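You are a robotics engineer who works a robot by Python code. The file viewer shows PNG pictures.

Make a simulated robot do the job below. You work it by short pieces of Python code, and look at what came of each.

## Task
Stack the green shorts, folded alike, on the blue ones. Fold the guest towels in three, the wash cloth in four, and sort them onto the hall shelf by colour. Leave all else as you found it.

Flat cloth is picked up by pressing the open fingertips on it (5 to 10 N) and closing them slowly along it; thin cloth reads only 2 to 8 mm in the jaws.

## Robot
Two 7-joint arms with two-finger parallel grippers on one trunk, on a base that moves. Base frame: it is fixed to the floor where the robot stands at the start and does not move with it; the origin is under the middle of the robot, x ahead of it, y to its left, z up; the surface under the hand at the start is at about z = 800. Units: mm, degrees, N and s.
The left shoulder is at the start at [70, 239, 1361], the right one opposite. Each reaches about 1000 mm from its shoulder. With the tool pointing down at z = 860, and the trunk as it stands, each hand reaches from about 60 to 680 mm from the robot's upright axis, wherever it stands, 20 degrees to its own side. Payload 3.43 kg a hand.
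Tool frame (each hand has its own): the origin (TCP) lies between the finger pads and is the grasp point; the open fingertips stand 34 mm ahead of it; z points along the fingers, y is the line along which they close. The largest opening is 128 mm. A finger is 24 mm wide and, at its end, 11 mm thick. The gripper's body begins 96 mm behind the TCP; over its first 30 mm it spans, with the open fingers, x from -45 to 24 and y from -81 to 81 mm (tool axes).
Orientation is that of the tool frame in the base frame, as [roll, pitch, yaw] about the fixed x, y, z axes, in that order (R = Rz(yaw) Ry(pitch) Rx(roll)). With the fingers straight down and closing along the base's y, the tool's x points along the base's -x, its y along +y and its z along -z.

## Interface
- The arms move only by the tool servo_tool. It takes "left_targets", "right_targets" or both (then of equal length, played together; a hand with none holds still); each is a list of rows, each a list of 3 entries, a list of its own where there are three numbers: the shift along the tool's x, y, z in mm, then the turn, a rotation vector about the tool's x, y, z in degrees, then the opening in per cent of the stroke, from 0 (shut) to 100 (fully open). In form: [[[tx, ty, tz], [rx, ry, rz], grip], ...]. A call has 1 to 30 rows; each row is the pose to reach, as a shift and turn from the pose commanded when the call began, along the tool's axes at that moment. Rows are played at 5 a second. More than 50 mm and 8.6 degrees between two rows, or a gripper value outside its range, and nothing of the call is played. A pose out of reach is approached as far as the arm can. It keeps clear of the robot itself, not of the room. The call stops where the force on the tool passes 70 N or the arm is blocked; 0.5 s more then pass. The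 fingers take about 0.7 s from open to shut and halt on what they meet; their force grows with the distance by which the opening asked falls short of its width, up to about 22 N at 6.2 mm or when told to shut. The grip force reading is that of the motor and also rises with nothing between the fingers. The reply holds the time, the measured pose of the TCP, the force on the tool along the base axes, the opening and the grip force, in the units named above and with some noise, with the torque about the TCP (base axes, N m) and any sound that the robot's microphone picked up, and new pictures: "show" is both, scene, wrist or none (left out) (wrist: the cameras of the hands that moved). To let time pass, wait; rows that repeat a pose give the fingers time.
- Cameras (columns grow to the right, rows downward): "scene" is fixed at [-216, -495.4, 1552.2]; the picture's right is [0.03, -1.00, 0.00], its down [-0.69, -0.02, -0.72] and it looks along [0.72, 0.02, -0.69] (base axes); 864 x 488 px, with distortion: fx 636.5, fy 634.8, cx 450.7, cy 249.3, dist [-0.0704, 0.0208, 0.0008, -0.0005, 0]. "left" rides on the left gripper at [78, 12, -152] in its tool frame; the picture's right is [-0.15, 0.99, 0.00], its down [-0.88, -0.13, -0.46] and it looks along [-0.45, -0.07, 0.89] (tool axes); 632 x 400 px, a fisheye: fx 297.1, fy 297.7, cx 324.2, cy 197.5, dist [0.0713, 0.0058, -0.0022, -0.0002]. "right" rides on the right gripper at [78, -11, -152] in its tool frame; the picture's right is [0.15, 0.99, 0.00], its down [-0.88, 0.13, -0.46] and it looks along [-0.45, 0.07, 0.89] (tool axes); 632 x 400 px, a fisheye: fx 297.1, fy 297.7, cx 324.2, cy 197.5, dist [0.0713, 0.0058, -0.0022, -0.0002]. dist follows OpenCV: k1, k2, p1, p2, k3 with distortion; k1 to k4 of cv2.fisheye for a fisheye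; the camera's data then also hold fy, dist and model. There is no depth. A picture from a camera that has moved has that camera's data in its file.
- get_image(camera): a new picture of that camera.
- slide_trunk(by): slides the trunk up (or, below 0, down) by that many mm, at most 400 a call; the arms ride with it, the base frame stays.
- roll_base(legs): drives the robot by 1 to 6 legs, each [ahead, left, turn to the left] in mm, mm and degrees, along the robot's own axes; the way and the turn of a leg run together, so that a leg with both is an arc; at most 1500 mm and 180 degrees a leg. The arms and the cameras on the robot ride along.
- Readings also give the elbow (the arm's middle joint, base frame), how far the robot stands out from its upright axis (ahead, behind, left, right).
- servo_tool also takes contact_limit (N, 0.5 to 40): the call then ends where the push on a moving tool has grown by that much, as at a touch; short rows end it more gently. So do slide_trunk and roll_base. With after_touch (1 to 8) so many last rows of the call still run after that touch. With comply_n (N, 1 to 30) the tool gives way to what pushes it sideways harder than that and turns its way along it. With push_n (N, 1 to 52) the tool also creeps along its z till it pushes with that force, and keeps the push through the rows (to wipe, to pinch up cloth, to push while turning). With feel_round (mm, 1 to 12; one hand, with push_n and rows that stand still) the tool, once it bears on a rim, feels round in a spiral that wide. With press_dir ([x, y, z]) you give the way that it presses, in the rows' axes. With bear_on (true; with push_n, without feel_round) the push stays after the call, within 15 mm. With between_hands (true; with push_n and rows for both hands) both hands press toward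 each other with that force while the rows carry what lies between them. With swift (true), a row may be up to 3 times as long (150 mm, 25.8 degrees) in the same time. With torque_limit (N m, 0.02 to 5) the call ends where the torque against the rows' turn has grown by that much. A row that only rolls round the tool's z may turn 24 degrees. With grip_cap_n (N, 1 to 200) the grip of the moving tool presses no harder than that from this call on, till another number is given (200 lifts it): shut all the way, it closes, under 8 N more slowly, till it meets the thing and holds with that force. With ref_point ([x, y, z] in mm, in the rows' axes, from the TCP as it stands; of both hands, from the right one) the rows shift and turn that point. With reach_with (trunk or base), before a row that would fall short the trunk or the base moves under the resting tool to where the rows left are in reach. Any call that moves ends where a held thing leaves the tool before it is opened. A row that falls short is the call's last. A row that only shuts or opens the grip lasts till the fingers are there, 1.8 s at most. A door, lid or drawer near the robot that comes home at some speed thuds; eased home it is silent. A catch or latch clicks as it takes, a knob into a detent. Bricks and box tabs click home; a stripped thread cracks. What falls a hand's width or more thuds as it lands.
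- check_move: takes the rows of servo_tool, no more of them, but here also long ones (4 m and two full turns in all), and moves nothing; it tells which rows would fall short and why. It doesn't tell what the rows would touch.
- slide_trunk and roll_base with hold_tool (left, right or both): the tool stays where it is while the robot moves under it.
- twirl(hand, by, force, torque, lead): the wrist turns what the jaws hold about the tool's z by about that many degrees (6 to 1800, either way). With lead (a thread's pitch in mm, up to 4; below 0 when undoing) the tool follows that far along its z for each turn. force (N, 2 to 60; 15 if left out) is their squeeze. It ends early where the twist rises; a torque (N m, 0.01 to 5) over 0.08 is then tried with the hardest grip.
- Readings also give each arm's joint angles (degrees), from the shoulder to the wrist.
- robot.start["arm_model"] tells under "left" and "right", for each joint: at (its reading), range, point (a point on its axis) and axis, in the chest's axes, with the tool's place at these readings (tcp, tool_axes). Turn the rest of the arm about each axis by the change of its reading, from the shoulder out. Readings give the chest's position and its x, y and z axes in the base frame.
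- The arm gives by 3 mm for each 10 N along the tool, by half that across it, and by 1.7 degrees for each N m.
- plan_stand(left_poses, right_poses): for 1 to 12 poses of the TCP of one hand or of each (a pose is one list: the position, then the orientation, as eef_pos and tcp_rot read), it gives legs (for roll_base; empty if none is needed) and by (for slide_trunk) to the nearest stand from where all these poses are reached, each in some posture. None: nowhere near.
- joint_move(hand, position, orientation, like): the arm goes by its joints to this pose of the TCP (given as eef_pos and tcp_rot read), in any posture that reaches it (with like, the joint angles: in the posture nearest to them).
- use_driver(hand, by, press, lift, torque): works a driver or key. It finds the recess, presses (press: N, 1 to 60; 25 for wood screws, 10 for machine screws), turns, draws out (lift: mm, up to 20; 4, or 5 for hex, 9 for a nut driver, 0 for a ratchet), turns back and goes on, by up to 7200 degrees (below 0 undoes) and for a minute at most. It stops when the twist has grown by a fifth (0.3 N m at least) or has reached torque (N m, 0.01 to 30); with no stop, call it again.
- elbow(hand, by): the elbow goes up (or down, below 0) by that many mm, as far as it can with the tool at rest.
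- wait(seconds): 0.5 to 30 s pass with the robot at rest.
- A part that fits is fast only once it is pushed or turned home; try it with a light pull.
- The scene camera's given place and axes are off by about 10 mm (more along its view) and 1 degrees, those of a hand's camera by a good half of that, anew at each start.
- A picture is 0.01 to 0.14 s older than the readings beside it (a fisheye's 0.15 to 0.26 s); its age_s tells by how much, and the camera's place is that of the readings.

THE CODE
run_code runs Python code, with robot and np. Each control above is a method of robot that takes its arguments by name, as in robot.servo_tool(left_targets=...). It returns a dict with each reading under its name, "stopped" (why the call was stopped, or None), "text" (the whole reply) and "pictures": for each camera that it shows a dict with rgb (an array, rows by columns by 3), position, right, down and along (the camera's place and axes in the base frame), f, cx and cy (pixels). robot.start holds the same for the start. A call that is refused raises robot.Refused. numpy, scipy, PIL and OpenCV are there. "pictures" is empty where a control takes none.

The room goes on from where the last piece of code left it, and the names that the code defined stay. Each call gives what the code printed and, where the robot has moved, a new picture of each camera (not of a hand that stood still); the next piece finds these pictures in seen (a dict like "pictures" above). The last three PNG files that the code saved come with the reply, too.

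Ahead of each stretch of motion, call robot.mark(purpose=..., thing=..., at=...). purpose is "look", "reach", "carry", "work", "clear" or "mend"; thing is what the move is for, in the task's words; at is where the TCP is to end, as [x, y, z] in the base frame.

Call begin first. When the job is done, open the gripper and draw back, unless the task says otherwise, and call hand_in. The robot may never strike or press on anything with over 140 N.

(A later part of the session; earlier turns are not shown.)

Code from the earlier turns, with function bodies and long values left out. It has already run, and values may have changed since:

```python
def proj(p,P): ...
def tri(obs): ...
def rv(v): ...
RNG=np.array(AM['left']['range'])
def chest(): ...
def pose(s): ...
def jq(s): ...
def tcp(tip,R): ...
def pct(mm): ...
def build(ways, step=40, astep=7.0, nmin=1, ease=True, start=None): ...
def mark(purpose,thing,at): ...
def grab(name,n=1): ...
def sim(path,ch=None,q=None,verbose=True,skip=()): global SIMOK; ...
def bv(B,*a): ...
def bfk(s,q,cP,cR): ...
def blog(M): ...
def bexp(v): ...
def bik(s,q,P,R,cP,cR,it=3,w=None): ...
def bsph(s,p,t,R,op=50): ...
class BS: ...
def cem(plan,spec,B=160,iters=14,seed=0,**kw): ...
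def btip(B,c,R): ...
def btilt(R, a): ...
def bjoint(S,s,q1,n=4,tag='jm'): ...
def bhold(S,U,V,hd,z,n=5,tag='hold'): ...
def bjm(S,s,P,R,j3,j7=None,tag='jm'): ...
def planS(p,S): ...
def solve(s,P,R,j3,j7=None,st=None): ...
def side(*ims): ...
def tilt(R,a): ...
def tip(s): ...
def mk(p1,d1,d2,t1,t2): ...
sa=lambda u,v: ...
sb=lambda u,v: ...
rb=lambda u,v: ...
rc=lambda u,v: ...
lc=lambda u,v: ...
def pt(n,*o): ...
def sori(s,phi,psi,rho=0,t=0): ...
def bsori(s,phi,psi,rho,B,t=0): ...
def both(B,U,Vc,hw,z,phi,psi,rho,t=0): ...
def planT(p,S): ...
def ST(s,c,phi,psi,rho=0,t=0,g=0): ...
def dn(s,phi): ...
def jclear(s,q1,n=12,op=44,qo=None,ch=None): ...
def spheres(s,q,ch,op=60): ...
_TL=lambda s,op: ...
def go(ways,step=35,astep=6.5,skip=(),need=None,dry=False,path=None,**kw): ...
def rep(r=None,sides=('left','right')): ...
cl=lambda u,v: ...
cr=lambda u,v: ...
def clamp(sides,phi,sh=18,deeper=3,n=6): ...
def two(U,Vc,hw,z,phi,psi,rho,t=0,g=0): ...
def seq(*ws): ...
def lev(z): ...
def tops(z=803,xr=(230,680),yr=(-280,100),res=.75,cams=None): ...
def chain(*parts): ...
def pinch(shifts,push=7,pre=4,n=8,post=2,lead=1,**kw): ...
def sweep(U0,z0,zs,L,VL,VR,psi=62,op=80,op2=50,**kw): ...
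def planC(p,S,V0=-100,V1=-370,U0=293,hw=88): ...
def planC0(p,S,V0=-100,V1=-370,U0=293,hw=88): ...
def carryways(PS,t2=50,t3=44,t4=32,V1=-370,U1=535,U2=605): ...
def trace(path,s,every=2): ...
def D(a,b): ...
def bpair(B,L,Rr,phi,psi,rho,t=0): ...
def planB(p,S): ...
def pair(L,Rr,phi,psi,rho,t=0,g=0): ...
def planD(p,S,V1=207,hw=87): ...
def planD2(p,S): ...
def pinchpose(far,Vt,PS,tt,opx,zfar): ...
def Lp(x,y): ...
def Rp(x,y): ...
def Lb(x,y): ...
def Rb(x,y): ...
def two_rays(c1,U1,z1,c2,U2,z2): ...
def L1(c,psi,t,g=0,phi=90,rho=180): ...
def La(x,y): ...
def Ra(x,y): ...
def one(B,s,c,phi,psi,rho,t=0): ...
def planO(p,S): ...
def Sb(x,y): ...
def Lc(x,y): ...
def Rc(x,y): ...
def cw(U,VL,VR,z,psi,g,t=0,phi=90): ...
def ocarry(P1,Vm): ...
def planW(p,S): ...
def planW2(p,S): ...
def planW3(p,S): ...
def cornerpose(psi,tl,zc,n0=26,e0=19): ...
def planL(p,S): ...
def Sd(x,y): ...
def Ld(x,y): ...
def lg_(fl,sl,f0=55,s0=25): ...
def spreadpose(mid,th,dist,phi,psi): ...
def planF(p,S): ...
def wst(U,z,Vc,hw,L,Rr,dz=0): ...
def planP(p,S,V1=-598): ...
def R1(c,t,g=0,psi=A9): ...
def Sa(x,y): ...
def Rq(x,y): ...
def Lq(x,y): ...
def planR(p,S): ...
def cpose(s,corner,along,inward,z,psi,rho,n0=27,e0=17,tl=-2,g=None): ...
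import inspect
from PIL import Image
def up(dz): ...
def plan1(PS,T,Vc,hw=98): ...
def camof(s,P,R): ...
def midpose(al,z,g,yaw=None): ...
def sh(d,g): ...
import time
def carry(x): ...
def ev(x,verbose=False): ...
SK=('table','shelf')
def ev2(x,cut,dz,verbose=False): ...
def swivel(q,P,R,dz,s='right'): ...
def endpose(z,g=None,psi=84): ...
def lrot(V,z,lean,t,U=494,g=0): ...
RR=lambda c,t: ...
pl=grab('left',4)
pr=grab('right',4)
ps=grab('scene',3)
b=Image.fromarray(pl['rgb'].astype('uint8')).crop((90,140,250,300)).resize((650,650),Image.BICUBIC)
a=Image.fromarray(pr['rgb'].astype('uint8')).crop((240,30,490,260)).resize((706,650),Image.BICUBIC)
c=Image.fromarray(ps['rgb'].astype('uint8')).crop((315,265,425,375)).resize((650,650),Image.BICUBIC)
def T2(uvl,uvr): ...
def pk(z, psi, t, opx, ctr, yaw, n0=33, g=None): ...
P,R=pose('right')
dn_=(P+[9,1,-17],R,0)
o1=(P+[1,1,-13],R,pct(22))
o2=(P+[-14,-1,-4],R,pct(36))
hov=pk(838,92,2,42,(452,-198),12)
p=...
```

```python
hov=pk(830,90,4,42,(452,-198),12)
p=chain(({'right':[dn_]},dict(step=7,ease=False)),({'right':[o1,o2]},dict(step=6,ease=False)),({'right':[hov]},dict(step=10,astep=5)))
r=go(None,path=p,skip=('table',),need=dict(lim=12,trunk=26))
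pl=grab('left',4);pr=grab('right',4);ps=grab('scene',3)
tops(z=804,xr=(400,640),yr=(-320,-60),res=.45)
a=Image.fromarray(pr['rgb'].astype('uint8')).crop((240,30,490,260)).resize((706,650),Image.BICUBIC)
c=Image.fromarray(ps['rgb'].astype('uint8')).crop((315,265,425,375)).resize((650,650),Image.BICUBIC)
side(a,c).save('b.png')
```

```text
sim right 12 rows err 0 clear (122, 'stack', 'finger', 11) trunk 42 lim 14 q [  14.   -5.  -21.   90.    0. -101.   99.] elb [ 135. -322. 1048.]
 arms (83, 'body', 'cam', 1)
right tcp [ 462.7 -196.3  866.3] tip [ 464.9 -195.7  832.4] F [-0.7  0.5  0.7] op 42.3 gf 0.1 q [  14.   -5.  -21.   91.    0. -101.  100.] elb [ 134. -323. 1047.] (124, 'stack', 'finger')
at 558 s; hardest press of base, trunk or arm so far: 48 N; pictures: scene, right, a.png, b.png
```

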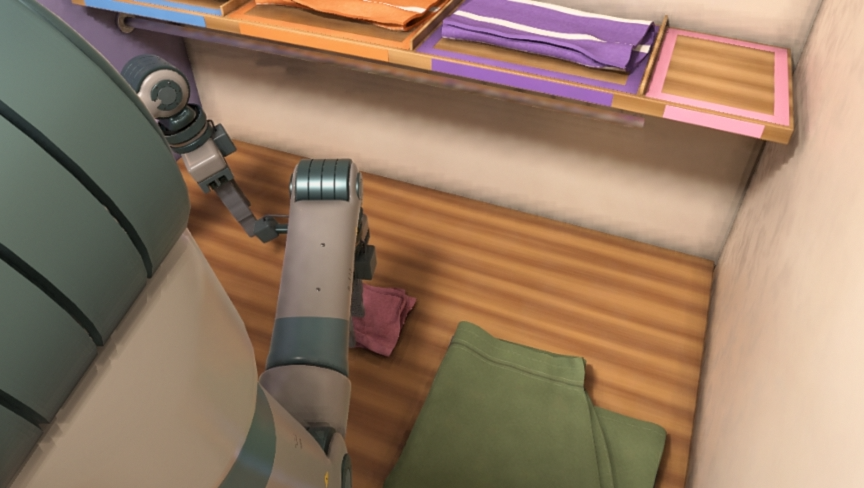

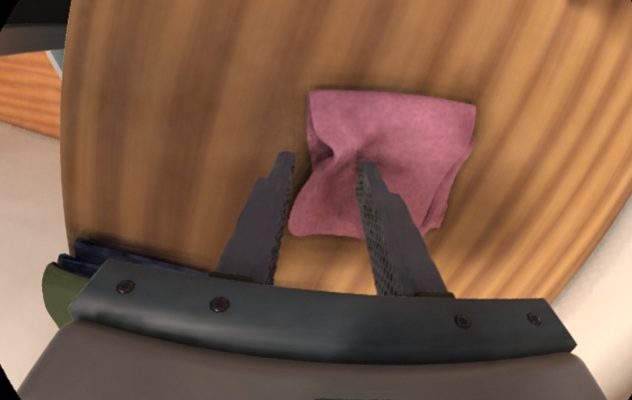

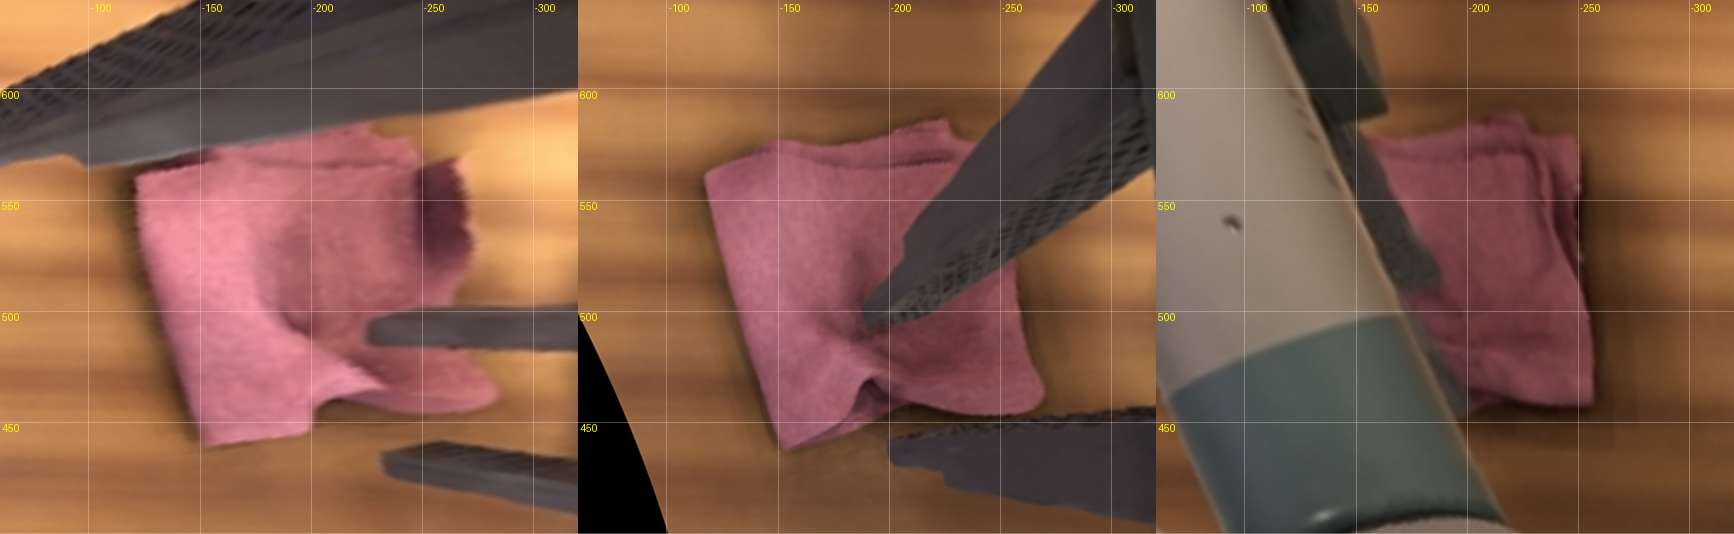

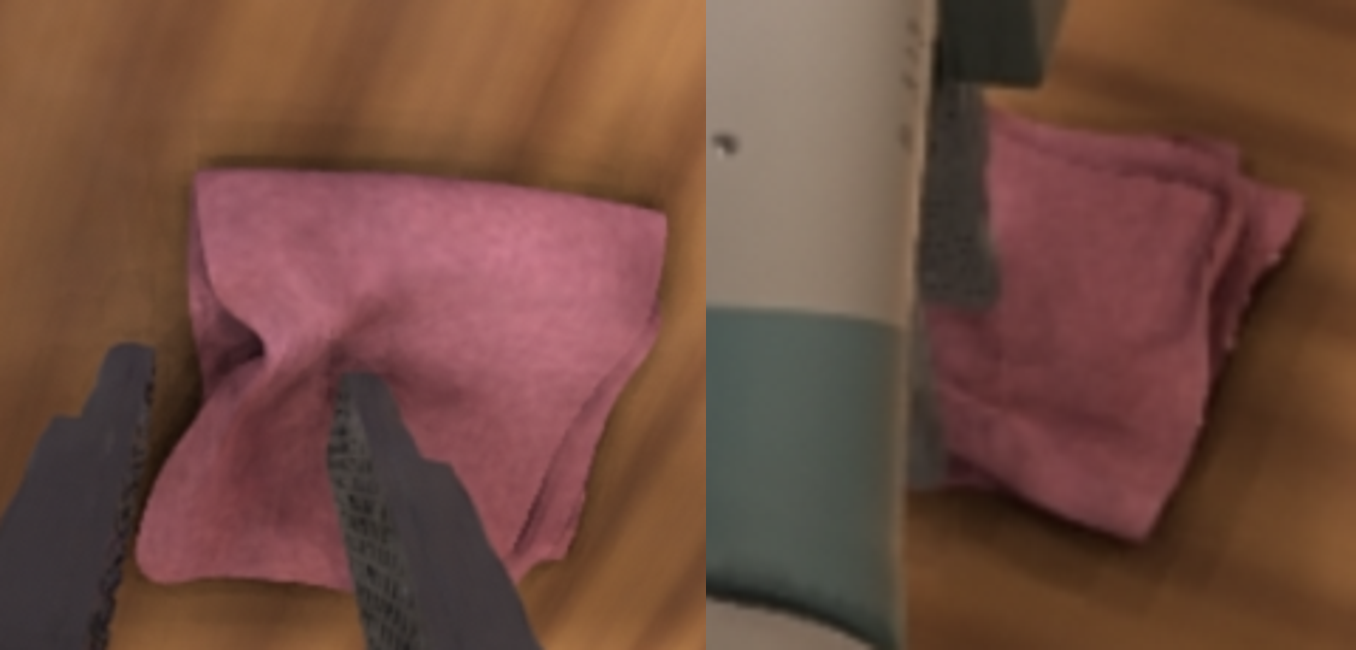

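```python
w={'right':pk(808,90.5,1.5,45,(454,-202),12,n0=36)}
mark('mend','wash cloth: pinch its closed edge again',w['right'][0])
r=go(seq(w),step=10,skip=('table',),need=dict(lim=12,trunk=26))
d=rv([0,0,12])@np.array([20.,0,0])
r=pinch({'right':d},push=10,n=12,pre=6,post=5)
print(tip('right'))
pl=grab('left',4);pr=grab('right',4);ps=grab('scene',3)
tops(z=804,xr=(400,640),yr=(-320,-60),res=.45)
b=Image.fromarray(pl['rgb'].astype('uint8')).crop((90,140,250,300)).resize((600,600),Image.BICUBIC)
a=Image.fromarray(pr['rgb'].astype('uint8')).crop((240,30,490,260)).resize((652,600),Image.BICUBIC)
c=Image.fromarray(ps['rgb'].astype('uint8')).crop((315,265,425,375)).resize((600,600),Image.BICUBIC)
side(b,a,c).save('b.png')
```

```text
sim right 4 rows err 0 clear (118, 'stack', 'finger', 3) trunk 62 lim 14 q [ 15.  -5. -20.  84.   0. -99.  99.] elb [ 146. -321. 1051.]
 arms (104, 'body', 'cam', 1)
right tcp [ 465.5 -198.9  842.5] tip [ 466.6 -199.1  808.5] F [ 0.4  0.8 -0.1] op 44.3 gf 0.1 q [ 15.  -5. -21.  85.  -0. -99. 100.] elb [ 141. -322. 1049.] (119, 'stack', 'finger')
right tcp [ 484.8 -194.9  836.8] tip [ 485.7 -195.1  802.8] F [-2.6 -0.9  9.8] op 2.6 gf 21.7 q [ 18.  -6. -20.  80.  -0. -97.  99.] elb [ 159. -318. 1058.] (122, 'table', 'body')
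[ 485.71490803 -195.09911944  802.81351455]
at 565 s; hardest press of base, trunk or arm so far: 48 N; pictures: scene, right, a.png, b.png
```

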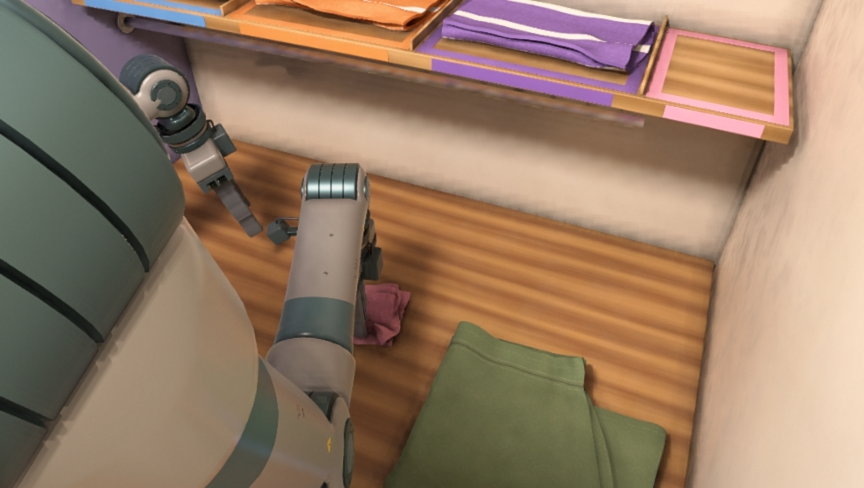

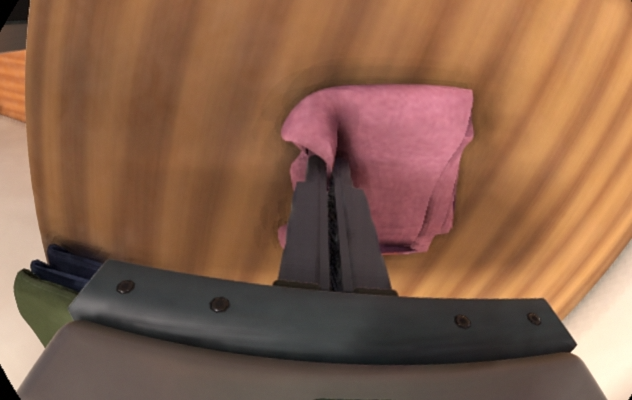

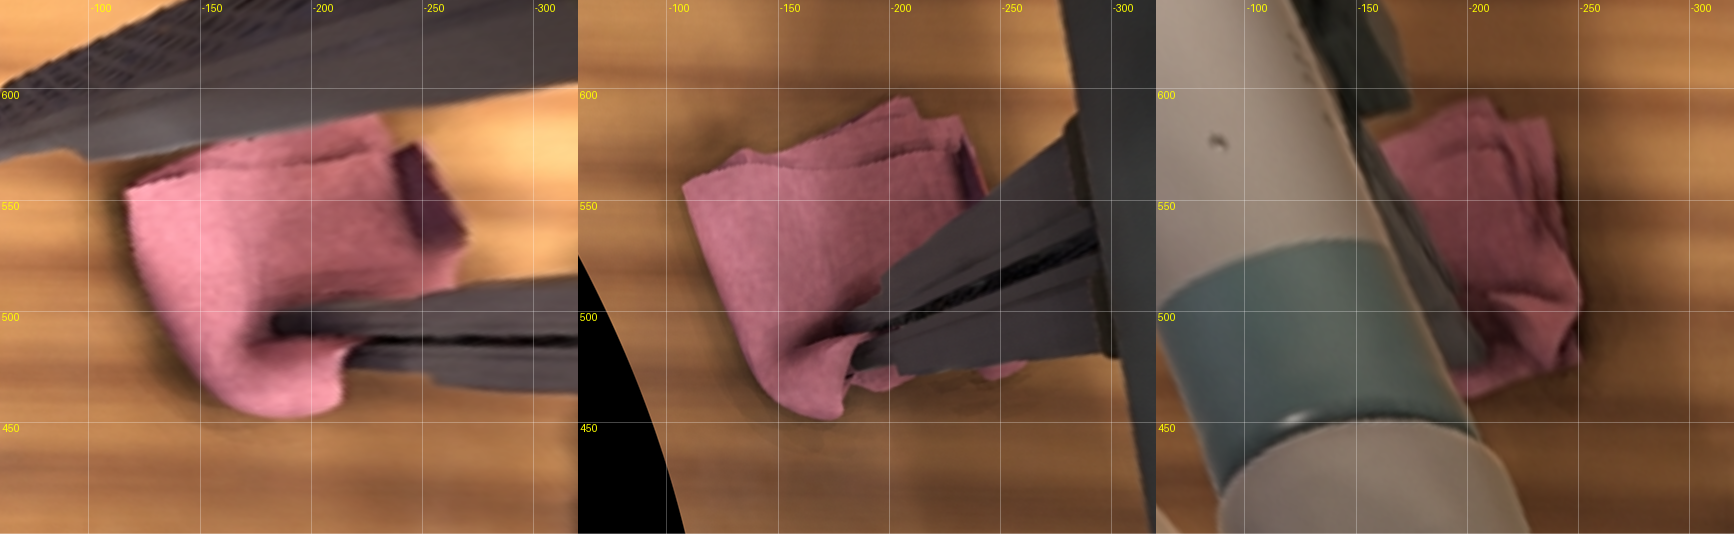

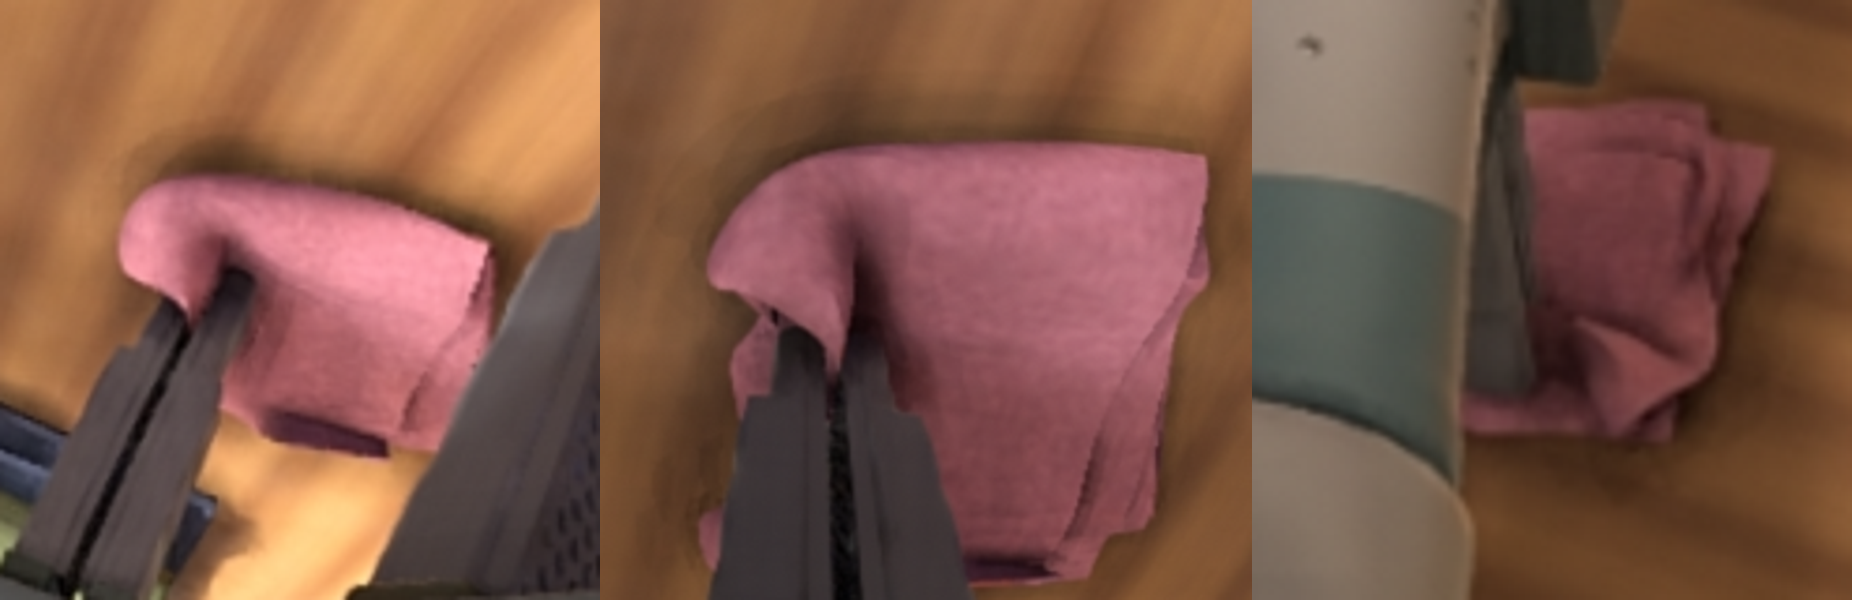

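```python
def LC(c,az,t,roll=0,g=0,psi=90):
    R=rv([0,0,az])@sori('left',90,psi,0,t); R=rv(R[:,2]*roll)@R; return (tcp(c,R),R,g)
Rup=(lambda R:(tcp([497,-197,860],R),R,0))(rv([0,0,12])@sori('right',90,80,180,3))
L0=LC([505,-55,868],-60,45,0,pct(44)); L1=LC([512,-112,838],-66,52,15,pct(44)); L2=LC([527,-158,826],-66,52,20,pct(44))
print(L2[1].round(2).T)
q=sim(build({'right':[Rup]*3,'left':[L0,L1,L2]},step=22,astep=7),skip=('table',))
sim(build({'left':[L2]},step=22,astep=7,start={'left':L1[:2]}),q=q)
Rw=ST('right',[480,-275,935],95,55,180,5,pct(56)); Rp=ST('right',[520,-190,955],90,12,180,0,pct(56)); Rc=ST('right',[520,-92,948],90,9,180,0,pct(56))
L3=LC([527,-140,900],-50,48,10); L4=LC([520,-70,990],0,36)
st={'left':L2[:2],'right':Rup[:2]}
q=sim(build({'right':[Rw,Rw,Rp,Rc],'left':[L2,L3,L4,L4]},step=22,astep=7,start=st),q=q,skip=('table',))
RR=lambda c,t,ps_=98:ST('right',c,90,ps_,180,t)
ca=[RR([530,-170,975],8,30),RR([555,-300,1040],30,70),RR([585,-420,1130],49,92),RR([597,-550,1290],62),RR([700,-585,1330],63),RR([795,-590,1300],59)]
la=[RR([772,-590,1272],55),RR([745,-590,1248],50),RR([720,-590,1224],46),RR([702,-590,1206],43)]
sim(build({'right':ca+la},step=35,astep=7,start={'right':Rc[:2]}),q=q,skip=SK);
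```

```text
[[ 0.94  0.19  0.27]
 [-0.08 -0.67  0.74]
 [ 0.32 -0.72 -0.62]]
 sim right 23 rows err 0 clear (87, 'shelf', 'wrist', 15) trunk 66 lim 12 q [  19.   -5.  -13.   87.   10. -103.   94.] elb [ 171. -325. 1062.]
 sim left 23 rows err 0 clear (-74, 'casing', 'elbow', 15) trunk 151 lim 25 q [  33.   25.  -71.   77.   72.  -23. -147.] elb [ 230.  266. 1124.]
 arms (12, 'finger', 'finger', 22)
 sim left 4 rows err 0 clear (-23, 'casing', 'elbow', 0) trunk 177 lim 25 q [  33.   25.  -71.   77.   72.  -23. -147.] elb [ 230.  266. 1124.]
 arms (12, 'finger', 'finger', 3)
 sim right 28 rows err 0 clear (66, 'stack', 'body', 24) trunk 68 lim 2 q [  24.  -13.   25.   60.   57. -102.   77.] elb [ 202. -289. 1083.]
 sim left 28 rows err 0 clear (-1, 'casing', 'elbow', 9) trunk 92 lim 20 q [ 15.   4. -36. 115.  -9. -95. -56.] elb [ 136.  122. 1045.]
 arms (25, 'finger', 'finger', 27)
 sim right 31 rows err 0 clear (50, 'back', 'finger', 26) trunk 67 lim 8 q [ 39.  18.   9.  99.  11. -97.  83.] elb [ 284. -507. 1163.]
 arms (32, 'finger', 'finger', 0)
at 565 s; hardest press of base, trunk or arm so far: 48 N; pictures: none, as the robot has not moved
```

```python
def LC(c,az,t,roll=0,g=0,psi=90):
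    R=rv([0,0,az])@sori('left',90,psi,180,t); R=rv(R[:,2]*roll)@R; return (tcp(c,R),R,g)
Rup=(lambda R:(tcp([497,-197,860],R),R,0))(rv([0,0,12])@sori('right',90,76,180,5))
L0=LC([520,-30,880],-70,35,0,pct(44)); L1=LC([512,-112,838],-66,52,15,pct(44)); L2=LC([527,-158,826],-66,52,20,pct(44))
CH=chest()
for dz in (0,12):
    ql=swivel(jq('left'),*pose('left'),dz,'left') if dz else jq('left')
    p=build({'right':[Rup]*3,'left':[L0,L1,L2]},step=22,astep=7)
    q=sim(p,q={'left':ql},skip=('table',))
    if not dz: trace(p,'left',3)
    Rw=ST('right',[480,-285,925],95,55,180,8,pct(56)); Rp=ST('right',[500,-215,950],84,20,180,0,pct(56)); Rc=ST('right',[510,-122,948],84,14,180,0,pct(56))
    L3=LC([527,-145,900],-50,50,10); L4=LC([510,-100,990],-6,40)
    st={'left':L2[:2],'right':Rup[:2]}
    q=sim(build({'right':[Rw,Rw,Rp,Rc],'left':[L2,L3,L4,L4]},step=22,astep=7,start=st),q=q,skip=('table',))
```

```text
sim right 17 rows err 0 clear (93, 'shelf', 'wrist', 8) trunk 66 lim 14 q [  18.   -4.  -11.   88.   14. -101.   92.] elb [ 163. -332. 1058.]
 sim left 17 rows err 0 clear (56, 'casing', 'elbow', 0) trunk 62 lim 19 q [ 10.  -4.  -6.  77.  45. -65.  -2.] elb [ 108.   75. 1039.]
 arms (13, 'finger', 'finger', 16)
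0 [566.  37. 886.] [ 25.  16. -25.  89.  30. -89. -12.] 26
3 [546.  24. 885.] [ 21.  12. -17.  89.  33. -92.   0.] 23
6 [531.   0. 883.] [ 18.   8.  -9.  90.  34. -92.  14.] 23
9 [520. -30. 880.] [ 14.   2.  -2.  92.  35. -90.  26.] 25
12 [513. -86. 849.] [  8.  -0.  -2.  87.  43. -76.  11.] 23
15 [ 522. -148.  828.] [  9.  -4.  -5.  79.  46. -66.  -1.] 19
 sim right 26 rows err 0 clear (77, 'stack', 'finger', 4) trunk 55 lim 5 q [  18.  -13.   24.   74.   57. -101.   84.] elb [ 162. -287. 1064.]
 sim left 26 rows err 0 clear (152, 'stack', 'finger', 0) trunk -85 lim 1 q [ -0. -22. -14. 116. -22. -79.  87.] elb [  30.  -55. 1058.]
 arms (23, 'finger', 'finger', 25)
 sim right 17 rows err 0 clear (93, 'shelf', 'wrist', 8) trunk 66 lim 14 q [  18.   -4.  -11.   88.   14. -101.   92.] elb [ 163. -332. 1058.]
 sim left 17 rows err 0 clear (37, 'casing', 'elbow', 0) trunk 77 lim 23 q [ 11.  -0. -12.  77.  49. -61.   2.] elb [ 112.  101. 1038.]
 arms (13, 'finger', 'finger', 16)
 sim right 26 rows err 0 clear (77, 'stack', 'finger', 4) trunk 55 lim 5 q [  18.  -13.   24.   74.   57. -101.   84.] elb [ 162. -287. 1064.]
 sim left 26 rows err 0 clear (152, 'stack', 'finger', 0) trunk -92 lim 0 q [ -1. -23. -13. 116. -23. -79.  85.] elb [  28.  -63. 1062.]
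 arms (23, 'finger', 'finger', 25)
at 565 s; hardest press of base, trunk or arm so far: 48 N; pictures: none, as the robot has not moved
```

```python
p=build({'right':[Rup]*3,'left':[L0,L1,L2]},step=22,astep=7)
qA=sim(p,skip=('table',),verbose=False)
def present(al,U,V,z,psR,dzl,dzr,verbose=True,tl=40):
    q={'left':swivel(qA['left'],*L2[:2],dzl,'left') if dzl else qA['left'],'right':swivel(qA['right'],*Rup[:2],dzr) if dzr else qA['right']}
    u=np.array([np.cos(np.radians(al)),np.sin(np.radians(al)),0]); c=np.array([U,V,z])
    Rw=ST('right',[465,-275,915],90,58,180,8,pct(56)); Rp=ST('right',c-u*120-[0,0,30],al,psR+8,180,0,pct(56)); Rc=ST('right',c-u*22-[0,0,42],al,psR,180,0,pct(56))
    L3=LC([(527+U)/2,(-158+V)/2,905],(-66+al-90)/2,47,10); L4=LC(c,al-90,tl)
    q=sim(build({'right':[Rw,Rw,Rp,Rc],'left':[L2,L3,L4,L4]},step=22,astep=7,start={'left':L2[:2],'right':Rup[:2]}),q=q,skip=('table',),verbose=verbose); a=dict(SIMOK)
    RR=lambda c,t,ps_=90+psR,ph=90:ST('right',c,ph,ps_,180,t)
    ca=[RR([U-10,V-110,z-10],8,35,(al+90)/2),RR([555,-320,1050],32,72),RR([585,-430,1135],51,92),RR([597,-550,1290],63),RR([700,-585,1330],63),RR([795,-590,1300],59)]
    la=[RR([772,-590,1272],55),RR([745,-590,1248],50),RR([720,-590,1224],46),RR([702,-590,1206],43)]
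    sim(build({'right':ca+la},step=35,astep=7,start={'right':Rc[:2]}),q=q,skip=SK,verbose=verbose)
for a in [(55,550,-90,990,10,15,0),(45,560,-100,990,10,12,0),(55,560,-70,990,10,15,6),(40,570,-110,990,10,10,6)]:
    print(a); present(*a)
```

```text
(55, 550, -90, 990, 10, 15, 0)
 sim right 26 rows err 0 clear (76, 'stack', 'finger', 4) trunk -67 lim 0 q [  6. -23.  25.  88.  58. -76.  86.] elb [  72. -215. 1059.]
 sim left 26 rows err 0 clear (85, 'casing', 'elbow', 0) trunk 87 lim 25 q [ 13.   2. -19. 111.  16. -84.  79.] elb [ 127.  116. 1042.]
 arms (24, 'finger', 'finger', 25)
 sim right 31 rows err 0 clear (49, 'back', 'finger', 26) trunk -35 lim 2 q [ 39.  22.   4.  99.  12. -96.  88.] elb [ 277. -528. 1166.]
 arms (30, 'finger', 'finger', 0)
(45, 560, -100, 990, 10, 12, 0)
 sim right 27 rows err 0 clear (76, 'stack', 'finger', 4) trunk -109 lim 0 q [  1. -23.  19.  92.  60. -63.  89.] elb [  37. -212. 1056.]
 sim left 27 rows err 0 clear (81, 'shelf', 'body', 20) trunk 103 lim 28 q [ 17.   5. -20. 107.  26. -83.  72.] elb [ 154.  139. 1053.]
 arms (24, 'finger', 'finger', 26)
 sim right 31 rows err 0 clear (46, 'rwall', 'elbow', 22) trunk -62 lim 2 q [ 39.  26.   0.  99.  16. -95.  93.] elb [ 270. -552. 1174.]
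 arms (29, 'finger', 'finger', 0)
(55, 560, -70, 990, 10, 15, 6)
 sim right 26 rows err 0 clear (76, 'stack', 'finger', 4) trunk -33 lim 7 q [  4. -16.  11.  86.  64. -64.  92.] elb [  63. -259. 1044.]
 sim left 26 rows err 0 clear (85, 'casing', 'elbow', 0) trunk 97 lim 27 q [ 14.   4. -18. 110.  18. -83.  78.] elb [ 134.  134. 1045.]
 arms (24, 'finger', 'finger', 25)
 sim right 31 rows err 0 clear (17, 'rwall', 'elbow', 21) trunk -12 lim 9 q [ 39.  29.  -4.  99.  19. -93.  98.] elb [ 263. -575. 1184.]
 arms (29, 'finger', 'finger', 0)
(40, 570, -110, 990, 10, 10, 6)
 sim right 27 rows err 0 clear (76, 'stack', 'finger', 4) trunk -89 lim 4 q [ -2. -19.  12.  92.  62. -52.  94.] elb [  20. -236. 1046.]
 sim left 27 rows err 0 clear (67, 'shelf', 'body', 20) trunk 108 lim 28 q [ 19.   5. -20. 103.  30. -83.  67.] elb [ 172.  139. 1060.]
 arms (24, 'finger', 'finger', 26)
 sim right 32 rows err 0 clear (10, 'rwall', 'elbow', 22) trunk -55 lim 6 q [ 39.  30.  -5.  99.  20. -93.  99.] elb [ 261. -581. 1187.]
 arms (28, 'finger', 'finger', 0)
at 565 s; hardest press of base, trunk or arm so far: 48 N; pictures: none, as the robot has not moved
```

```python
for a in [(90,530,-130,990,10,25,6),(85,540,-140,990,12,22,6),(90,520,-150,990,12,25,3),(80,545,-150,990,12,22,10),(95,520,-140,990,12,28,0)]:
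    print(a); present(*a)
```

```text
(90, 530, -130, 990, 10, 25, 6)
 sim right 26 rows err 0 clear (60, 'stack', 'body', 25) trunk 103 lim 14 q [ 24.   0.   9.  58.  76. -96.  80.] elb [ 204. -375. 1076.]
 sim left 26 rows err 0 clear (78, 'casing', 'elbow', 0) trunk -76 lim 1 q [  3. -22. -20. 109. -29. -79. 100.] elb [  55.  -57. 1062.]
 arms (24, 'finger', 'finger', 25)
 sim right 31 rows err 0 clear (17, 'rwall', 'elbow', 21) trunk 103 lim 13 q [ 39.  29.  -4.  99.  19. -93.  98.] elb [ 263. -576. 1184.]
 arms (31, 'finger', 'finger', 0)
(85, 540, -140, 990, 12, 22, 6)
 sim right 25 rows err 0 clear (66, 'stack', 'body', 24) trunk 97 lim 15 q [ 21.  -0.  10.  64.  74. -93.  84.] elb [ 187. -374. 1067.]
 sim left 25 rows err 0 clear (78, 'casing', 'elbow', 0) trunk -62 lim 1 q [  5. -22. -18. 108. -25. -79.  95.] elb [  64.  -57. 1063.]
 arms (23, 'finger', 'finger', 24)
 sim right 30 rows err 0 clear (21, 'rwall', 'elbow', 20) trunk 99 lim 13 q [ 39.  29.  -5. 100.  16. -94.  98.] elb [ 265. -571. 1183.]
 arms (33, 'finger', 'finger', 0)
(90, 520, -150, 990, 12, 25, 3)
 sim right 26 rows err 0 clear (66, 'stack', 'body', 25) trunk 95 lim 10 q [  22.   -0.   14.   62.   71. -100.   82.] elb [ 195. -372. 1071.]
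 sim left 26 rows err 0 clear (78, 'casing', 'elbow', 0) trunk -86 lim 0 q [  2. -23. -22. 109. -32. -79. 102.] elb [  46.  -67. 1065.]
 arms (23, 'finger', 'finger', 25)
 sim right 30 rows err 0 clear (43, 'rwall', 'elbow', 20) trunk 99 lim 11 q [ 39.  26.  -2. 100.  14. -95.  95.] elb [ 269. -554. 1175.]
 arms (33, 'finger', 'finger', 0)
(80, 545, -150, 990, 12, 22, 10)
 sim right 25 rows err 0 clear (66, 'stack', 'body', 24) trunk 96 lim 17 q [ 18.   2.   8.  68.  77. -87.  87.] elb [ 165. -385. 1058.]
 sim left 25 rows err 0 clear (78, 'casing', 'elbow', 0) trunk -53 lim 1 q [  5. -22. -17. 108. -21. -78.  89.] elb [  69.  -57. 1064.]
 arms (23, 'finger', 'finger', 24)
 sim right 30 rows err 0 clear (1, 'rwall', 'elbow', 20) trunk 100 lim 13 q [ 39.  31.  -8. 100.  19. -93. 102.] elb [ 260. -587. 1191.]
 arms (33, 'finger', 'finger', 0)
(95, 520, -140, 990, 12, 28, 0)
 sim right 26 rows err 0 clear (66, 'stack', 'body', 25) trunk 74 lim 2 q [  28.   -5.   22.   56.   60. -108.   76.] elb [ 227. -346. 1090.]
 sim left 26 rows err 0 clear (78, 'casing', 'elbow', 0) trunk -91 lim 1 q [  3. -22. -23. 108. -35. -80. 108.] elb [  49.  -64. 1064.]
 arms (23, 'finger', 'finger', 25)
 sim right 30 rows err 0 clear (49, 'back', 'finger', 25) trunk 91 lim 3 q [ 39.  19.   6. 100.   7. -96.  86.] elb [ 282. -510. 1162.]
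 arms (32, 'finger', 'finger', 0)
at 565 s; hardest press of base, trunk or arm so far: 48 N; pictures: none, as the robot has not moved
```

```python
SWL={dz:swivel(qA['left'],*L2[:2],dz,'left') for dz in (15,25,35,45)}
SWR={0:qA['right'],**{dz:swivel(qA['right'],*Rup[:2],dz) for dz in (6,10,15)}}
def present(al,U,V,z,psR,psL,tl,dzl,dzr,verbose=False):
    q={'left':SWL[dzl],'right':SWR[dzr]}
    u=np.array([np.cos(np.radians(al)),np.sin(np.radians(al)),0]); c=np.array([U,V,z])
    Rw=ST('right',[465,-275,915],90,58,180,8,pct(56)); Rp=ST('right',c-u*110-[0,0,20],al,psR+6,180,0,pct(56)); Rc=ST('right',c-u*22-[0,0,42],al,psR,180,0,pct(56))
    L3=LC([(527+U)/2,(-158+V)/2,905],(-66+al-90)/2,47,10); L4=LC(c,al-90,tl,psi=psL)
    q=sim(build({'right':[Rw,Rw,Rp,Rc],'left':[L2,L3,L4,L4]},step=40,astep=8,ease=False,start={'left':L2[:2],'right':Rup[:2]}),q=q,skip=('table',),verbose=verbose); a=dict(SIMOK)
    return min((a['clear']-25)/20,(a['trunk']-30)/25,(a['lim']-11)/4),a,q
rng=np.random.default_rng(0); res=[]; t0=time.time()
while time.time()-t0<45:
    psL=rng.uniform(78,90)
    x=(round(rng.uniform(58,85)),round(rng.uniform(530,585)),round(rng.uniform(-150,-70)),round(rng.uniform(960,1010)),round(102-psL),round(psL),round(rng.uniform(25,50)),int(rng.choice([15,25,35,45])),int(rng.choice([6,10,15])))
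    s_,a_,_=present(*x); res.append((s_,x,a_))
res.sort(key=lambda r:-r[0]); print(len(res))
for r_ in res[:8]: print(round(r_[0],2),r_[1],{k:int(v) for k,v in r_[2].items()})
present(*res[0][1],verbose=True);
```

```text
726
1.84 (70, 568, -86, 993, 23, 79, 37, 15, 15) {'err': 0, 'clear': 71, 'trunk': 76, 'lim': 20, 'arms': 24}
1.76 (71, 562, -88, 1007, 22, 80, 39, 25, 15) {'err': 0, 'clear': 76, 'trunk': 74, 'lim': 20, 'arms': 23}
1.7 (63, 582, -142, 960, 19, 83, 33, 35, 15) {'err': 0, 'clear': 59, 'trunk': 76, 'lim': 18, 'arms': 25}
1.68 (63, 583, -126, 996, 17, 85, 42, 45, 15) {'err': 0, 'clear': 70, 'trunk': 72, 'lim': 20, 'arms': 23}
1.68 (68, 554, -105, 994, 21, 81, 38, 45, 15) {'err': 0, 'clear': 76, 'trunk': 72, 'lim': 20, 'arms': 24}
1.64 (69, 562, -95, 1005, 19, 83, 40, 35, 15) {'err': 0, 'clear': 76, 'trunk': 71, 'lim': 20, 'arms': 23}
1.64 (69, 549, -99, 976, 23, 79, 41, 35, 15) {'err': 0, 'clear': 76, 'trunk': 71, 'lim': 20, 'arms': 23}
1.6 (74, 563, -73, 964, 22, 80, 37, 35, 15) {'err': 0, 'clear': 76, 'trunk': 70, 'lim': 20, 'arms': 24}
 sim right 16 rows err 0 clear (76, 'stack', 'finger', 2) trunk 76 lim 20 q [ 14.  -2.  -2.  83.  62. -73. 106.] elb [ 138. -354. 1047.]
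 sim left 16 rows err 0 clear (71, 'shelf', 'body', 13) trunk 77 lim 20 q [ 15.  -3. -12. 108.  16. -87.  83.] elb [ 143.   83. 1049.]
 arms (24, 'finger', 'finger', 15)
at 565 s; hardest press of base, trunk or arm so far: 48 N; pictures: none, as the robot has not moved
```

```python
L0=LC([525,-15,880],-68,35,0,pct(46)); L1=LC([503,-85,850],-66,50,12,pct(46))
mark('mend','wash cloth: raise it so the left hand can clamp all four layers',L1[0])
P,R=pose('right')
p=build({'right':[(P+[3,0,22],R,0),Rup],'left':[L0,L1]},step=18,astep=7)
r=go(None,path=p,skip=('table',),need=dict(lim=12,trunk=30,arms=25,clear=30))
pl=grab('left',4);pr=grab('right',4);ps=grab('scene',3)
b=Image.fromarray(pl['rgb'].astype('uint8')).crop((190,70,450,310)).resize((867,800),Image.BICUBIC)
a=Image.fromarray(pr['rgb'].astype('uint8')).crop((230,10,490,250)).resize((867,800),Image.BICUBIC)
side(b,a).save('b.png')
```

```text
sim right 15 rows err 0 clear (93, 'shelf', 'wrist', 14) trunk 65 lim 14 q [  18.   -4.  -11.   88.   14. -101.   92.] elb [ 163. -332. 1058.]
 sim left 15 rows err 0 clear (57, 'casing', 'elbow', 0) trunk 73 lim 23 q [  6.  -0.  -1.  88.  46. -74.   8.] elb [  81.  108. 1031.]
 arms (81, 'finger', 'finger', 14)
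right tcp [ 495.9 -205.8  890.6] tip [ 497.  -197.2  857.7] F [-0.2 -0.6 -0.5] op 2.1 gf 22.4 q [  17.   -4.  -11.   89.   13. -101.   92.] elb [ 161. -332. 1056.] (96, 'shelf', 'wrist')
left tcp [493.  -63.4 871.8] tip [503.6 -87.2 849.9] F [-0.3  0.2 -0.8] op 46.3 gf 0.1 q [  6.  -0.  -1.  89.  46. -74.   8.] elb [  79.  104. 1033.] (82, 'table', 'body')
at 569 s; hardest press of base, trunk or arm so far: 48 N; pictures: scene, right, left, b.png
```

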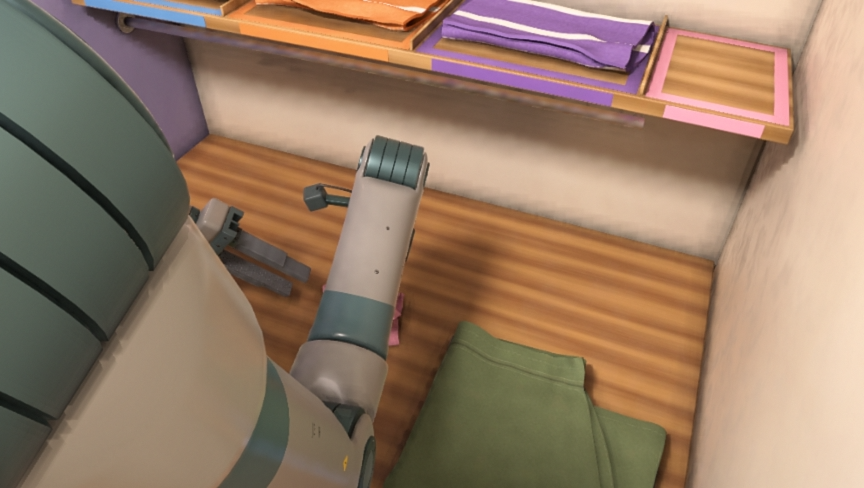

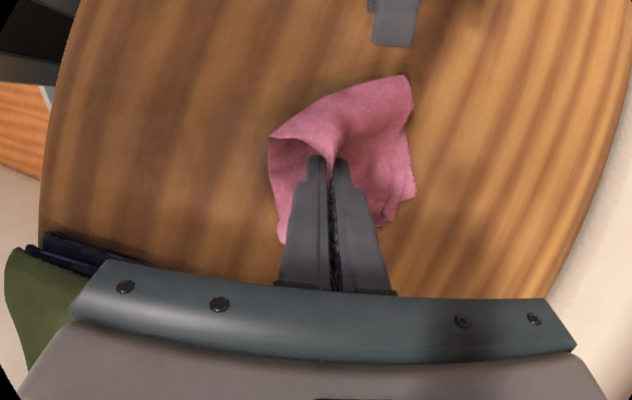

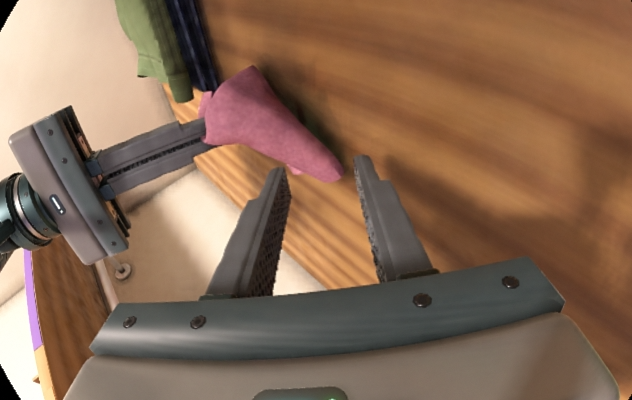

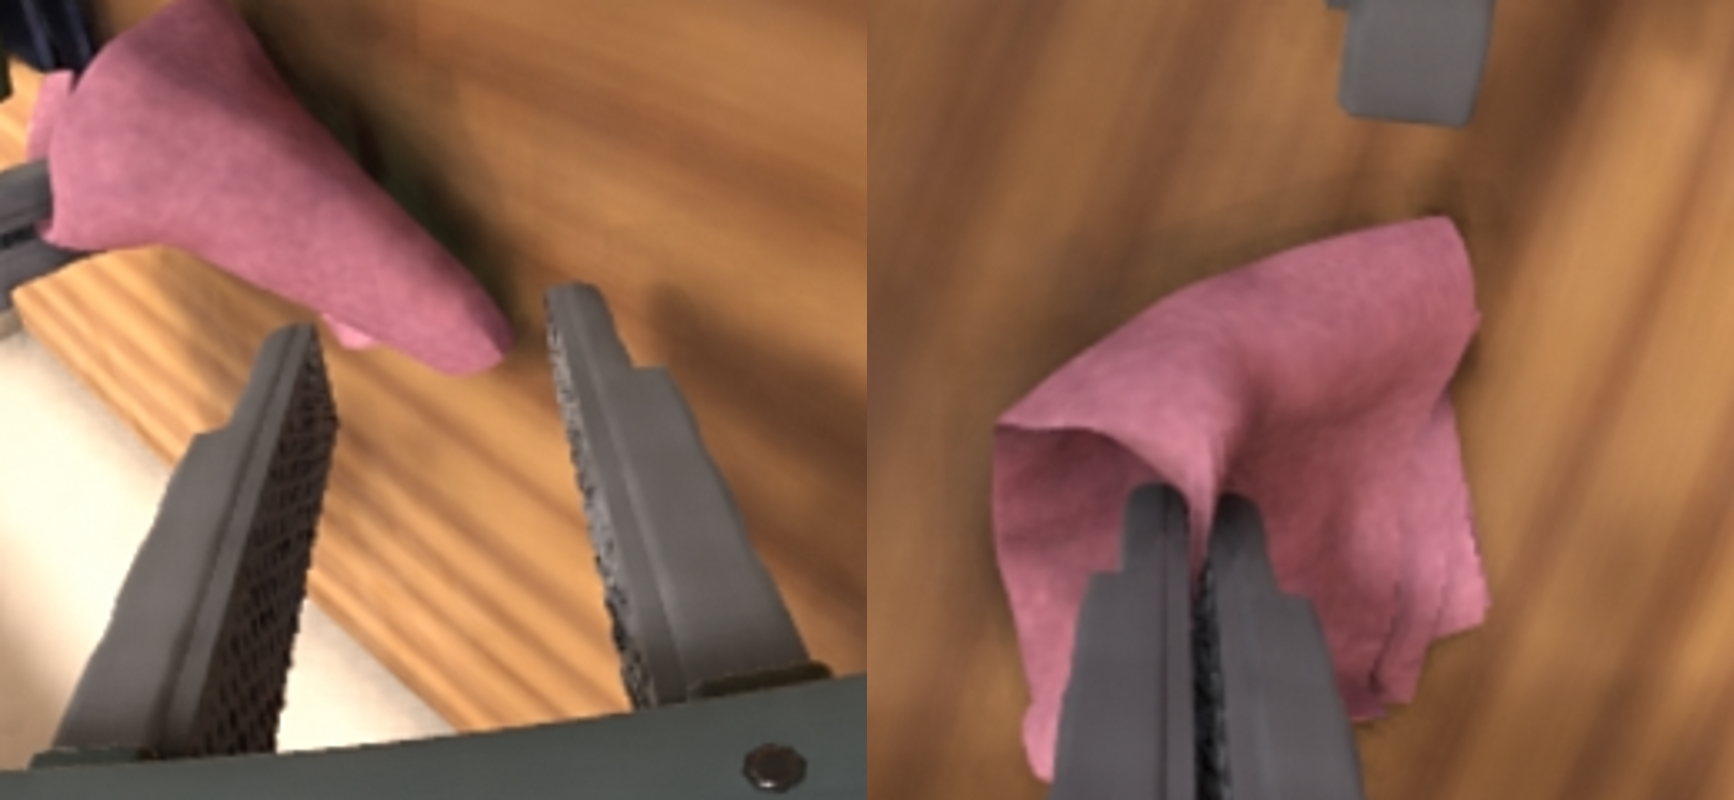

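```python
print('K',T2((253,66),(268.5,138)))
print('far lower',T2((343.5,173),(403,74.5)))
print('far upper',T2((326,182),(412,103)))
print('upper hinge',T2((206,112),(302,140)))
# elevation along the spine, seen by the left camera
from PIL import ImageDraw
def overlay(p,pts,box,sc):
    im=Image.fromarray(p['rgb'].astype('uint8')).crop(box).resize(((box[2]-box[0])*sc,(box[3]-box[1])*sc),Image.BICUBIC); d=ImageDraw.Draw(im)
    for X,c in pts:
        u,v=proj(p,np.array(X,float)); u=(u+.5-box[0])*sc; v=(v+.5-box[1])*sc; d.ellipse([u-4,v-4,u+4,v+4],outline=c,width=2)
    return im
def fingers(W,opx,col=('red','blue')):
    P,R=W[:2]; out=[]
    for sg,c in zip((1,-1),col):
        for dx in(-12,12):
            for back in (0,30): out.append((P+R@np.array([dx,sg*opx/2,34-back]),c))
    return out
K=T2((253,66),(268.5,138))[0]; F=T2((343.5,173),(403,74.5))[0]
print('dir',np.degrees(np.arctan2((F-K)[1],(F-K)[0])),'slope',np.degrees(np.arcsin((K-F)[2]/np.linalg.norm(F-K))),np.linalg.norm(F-K))
```

```text
K (array([ 453.70625453, -189.2780964 ,  826.3854884 ]), [array([-0.2, -0.3]), array([ 0.4, -0. ])])
far lower (array([ 537.78890908, -105.27338666,  810.89319527]), [array([0.2, 1.3]), array([-1.3,  0.3])])
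far upper (array([ 553.57328111, -124.10181972,  815.43032627]), [array([-0.1, -1. ]), array([ 1.1, -0.2])])
upper hinge (array([ 472.08037046, -181.51392551,  879.99011006]), [array([0.8, 1.9]), array([-2.9,  0.3])])
dir 44.97343103232319 slope 7.426370315743052 119.86114967510345
at 569 s; hardest press of base, trunk or arm so far: 48 N; pictures: none, as the robot has not moved
```

```python
def RY(c,yaw,psi,t,g=0): R=rv([0,0,yaw])@sori('right',90,psi,180,t); return (tcp(c,R),R,g)
nr=lambda yaw:np.array([np.cos(np.radians(yaw)),np.sin(np.radians(yaw)),0])
c0=np.array([494,-212,816.])
d1=RY([496,-203,842],22,81,4); d2=RY(c0,32,86,4)
o1=RY(c0-nr(32)*9+[0,0,2],32,86,4,pct(22)); o2=RY(c0-nr(32)*26+[0,0,12],32,86,4,pct(26))
LPk=LC([520,-15,885],-66,42,8,pct(46))
hv=ST('right',[545,-255,860],35,80,0,0,pct(40))
mid=RY([495,-240,868],72,84,8,pct(34))
p=chain(({'right':[d1,d2],'left':[LC([512,-50,868],-66,46,10,pct(46)),LPk]},dict(step=10,astep=4)),({'right':[o1,o2],'left':[LPk]*2},dict(step=6,ease=False)))
q=sim(p,skip=('table',))
p2=build({'right':[mid,hv]},step=25,astep=7.5,start={'right':o2[:2]})
sim(p2,q=q,skip=('table',)); print(hv[1].round(2).T, RY(c0,125,80,0)[1].round(2).T)
```

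```text
sim right 15 rows err 0 clear (86, 'stack', 'finger', 14) trunk 73 lim 14 q [  16.    1.  -20.   89.   12. -100.   80.] elb [ 151. -367. 1051.]
 sim left 15 rows err 0 clear (125, 'casing', 'elbow', 9) trunk 74 lim 23 q [ 10.   4.   1.  93.  42. -85.  18.] elb [ 112.  143. 1039.]
 arms (82, 'finger', 'finger', 0)
 sim right 14 rows err 0 clear (52, 'stack', 'finger', 11) trunk 88 lim 12 q [ 30.  18. -42.  86.  32. -88.   4.] elb [ 232. -479. 1108.]
 arms (167, 'finger', 'body', 0)
[[-0.81 -0.56 -0.17]
 [-0.57  0.82  0.  ]
 [ 0.14  0.1  -0.98]] [[-0.81 -0.56  0.17]
 [-0.57  0.82  0.  ]
 [-0.14 -0.1  -0.98]]
at 569 s; hardest press of base, trunk or arm so far: 48 N; pictures: none, as the robot has not moved
```

```python
mark('mend','wash cloth: lay the top half down to take it by its end',c0)
r=go(None,path=p,skip=('table',),need=dict(lim=12,trunk=30,arms=25,clear=30))
mark('reach','wash cloth: end of the top half',hv[0])
r=go({'right':[mid,hv]},step=25,astep=7.5,skip=('table',),need=dict(lim=11,trunk=30,arms=25,clear=30))
pl=grab('left',4);pr=grab('right',4);ps=grab('scene',3)
tops(z=805,xr=(410,650),yr=(-340,-80),res=.45)
b=Image.fromarray(pl['rgb'].astype('uint8')).crop((170,30,370,230)).resize((800,800),Image.BICUBIC)
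a=Image.fromarray(pr['rgb'].astype('uint8')).crop((250,10,530,260)).resize((896,800),Image.BICUBIC)
side(b,a).save('b.png')
```

```text
sim right 15 rows err 0 clear (86, 'stack', 'finger', 14) trunk 73 lim 14 q [  16.    1.  -20.   89.   12. -100.   80.] elb [ 151. -367. 1051.]
 sim left 15 rows err 0 clear (125, 'casing', 'elbow', 9) trunk 74 lim 23 q [ 10.   4.   1.  93.  42. -85.  18.] elb [ 112.  143. 1039.]
 arms (82, 'finger', 'finger', 0)
right tcp [ 471.9 -228.8  860.3] tip [ 472.8 -225.4  826.5] F [-0.4  0.2 -0.1] op 25.4 gf 0.0 q [  16.    2.  -21.   89.   12. -100.   80.] elb [ 150. -370. 1048.] (87, 'stack', 'finger')
left tcp [511.2   6.4 907.9] tip [520.3 -14.5 882.7] F [ 0.3 -0.3  0.9] op 46.3 gf 0.1 q [ 10.   5.   1.  93.  43. -85.  18.] elb [ 109.  143. 1037.] (120, 'casing', 'elbow')
 sim right 14 rows err 0 clear (52, 'stack', 'finger', 11) trunk 89 lim 12 q [ 30.  18. -43.  86.  32. -88.   4.] elb [ 233. -480. 1109.]
 arms (169, 'finger', 'body', 0)
right tcp [ 539.9 -259.3  892.3] tip [ 544.7 -255.9  858.8] F [0.6 1.1 0.2] op 39.4 gf 0.1 q [ 30.  18. -42.  87.  32. -88.   4.] elb [ 231. -482. 1104.] (56, 'stack', 'finger')
at 576 s; hardest press of base, trunk or arm so far: 48 N; pictures: scene, right, left, a.png, b.png
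```

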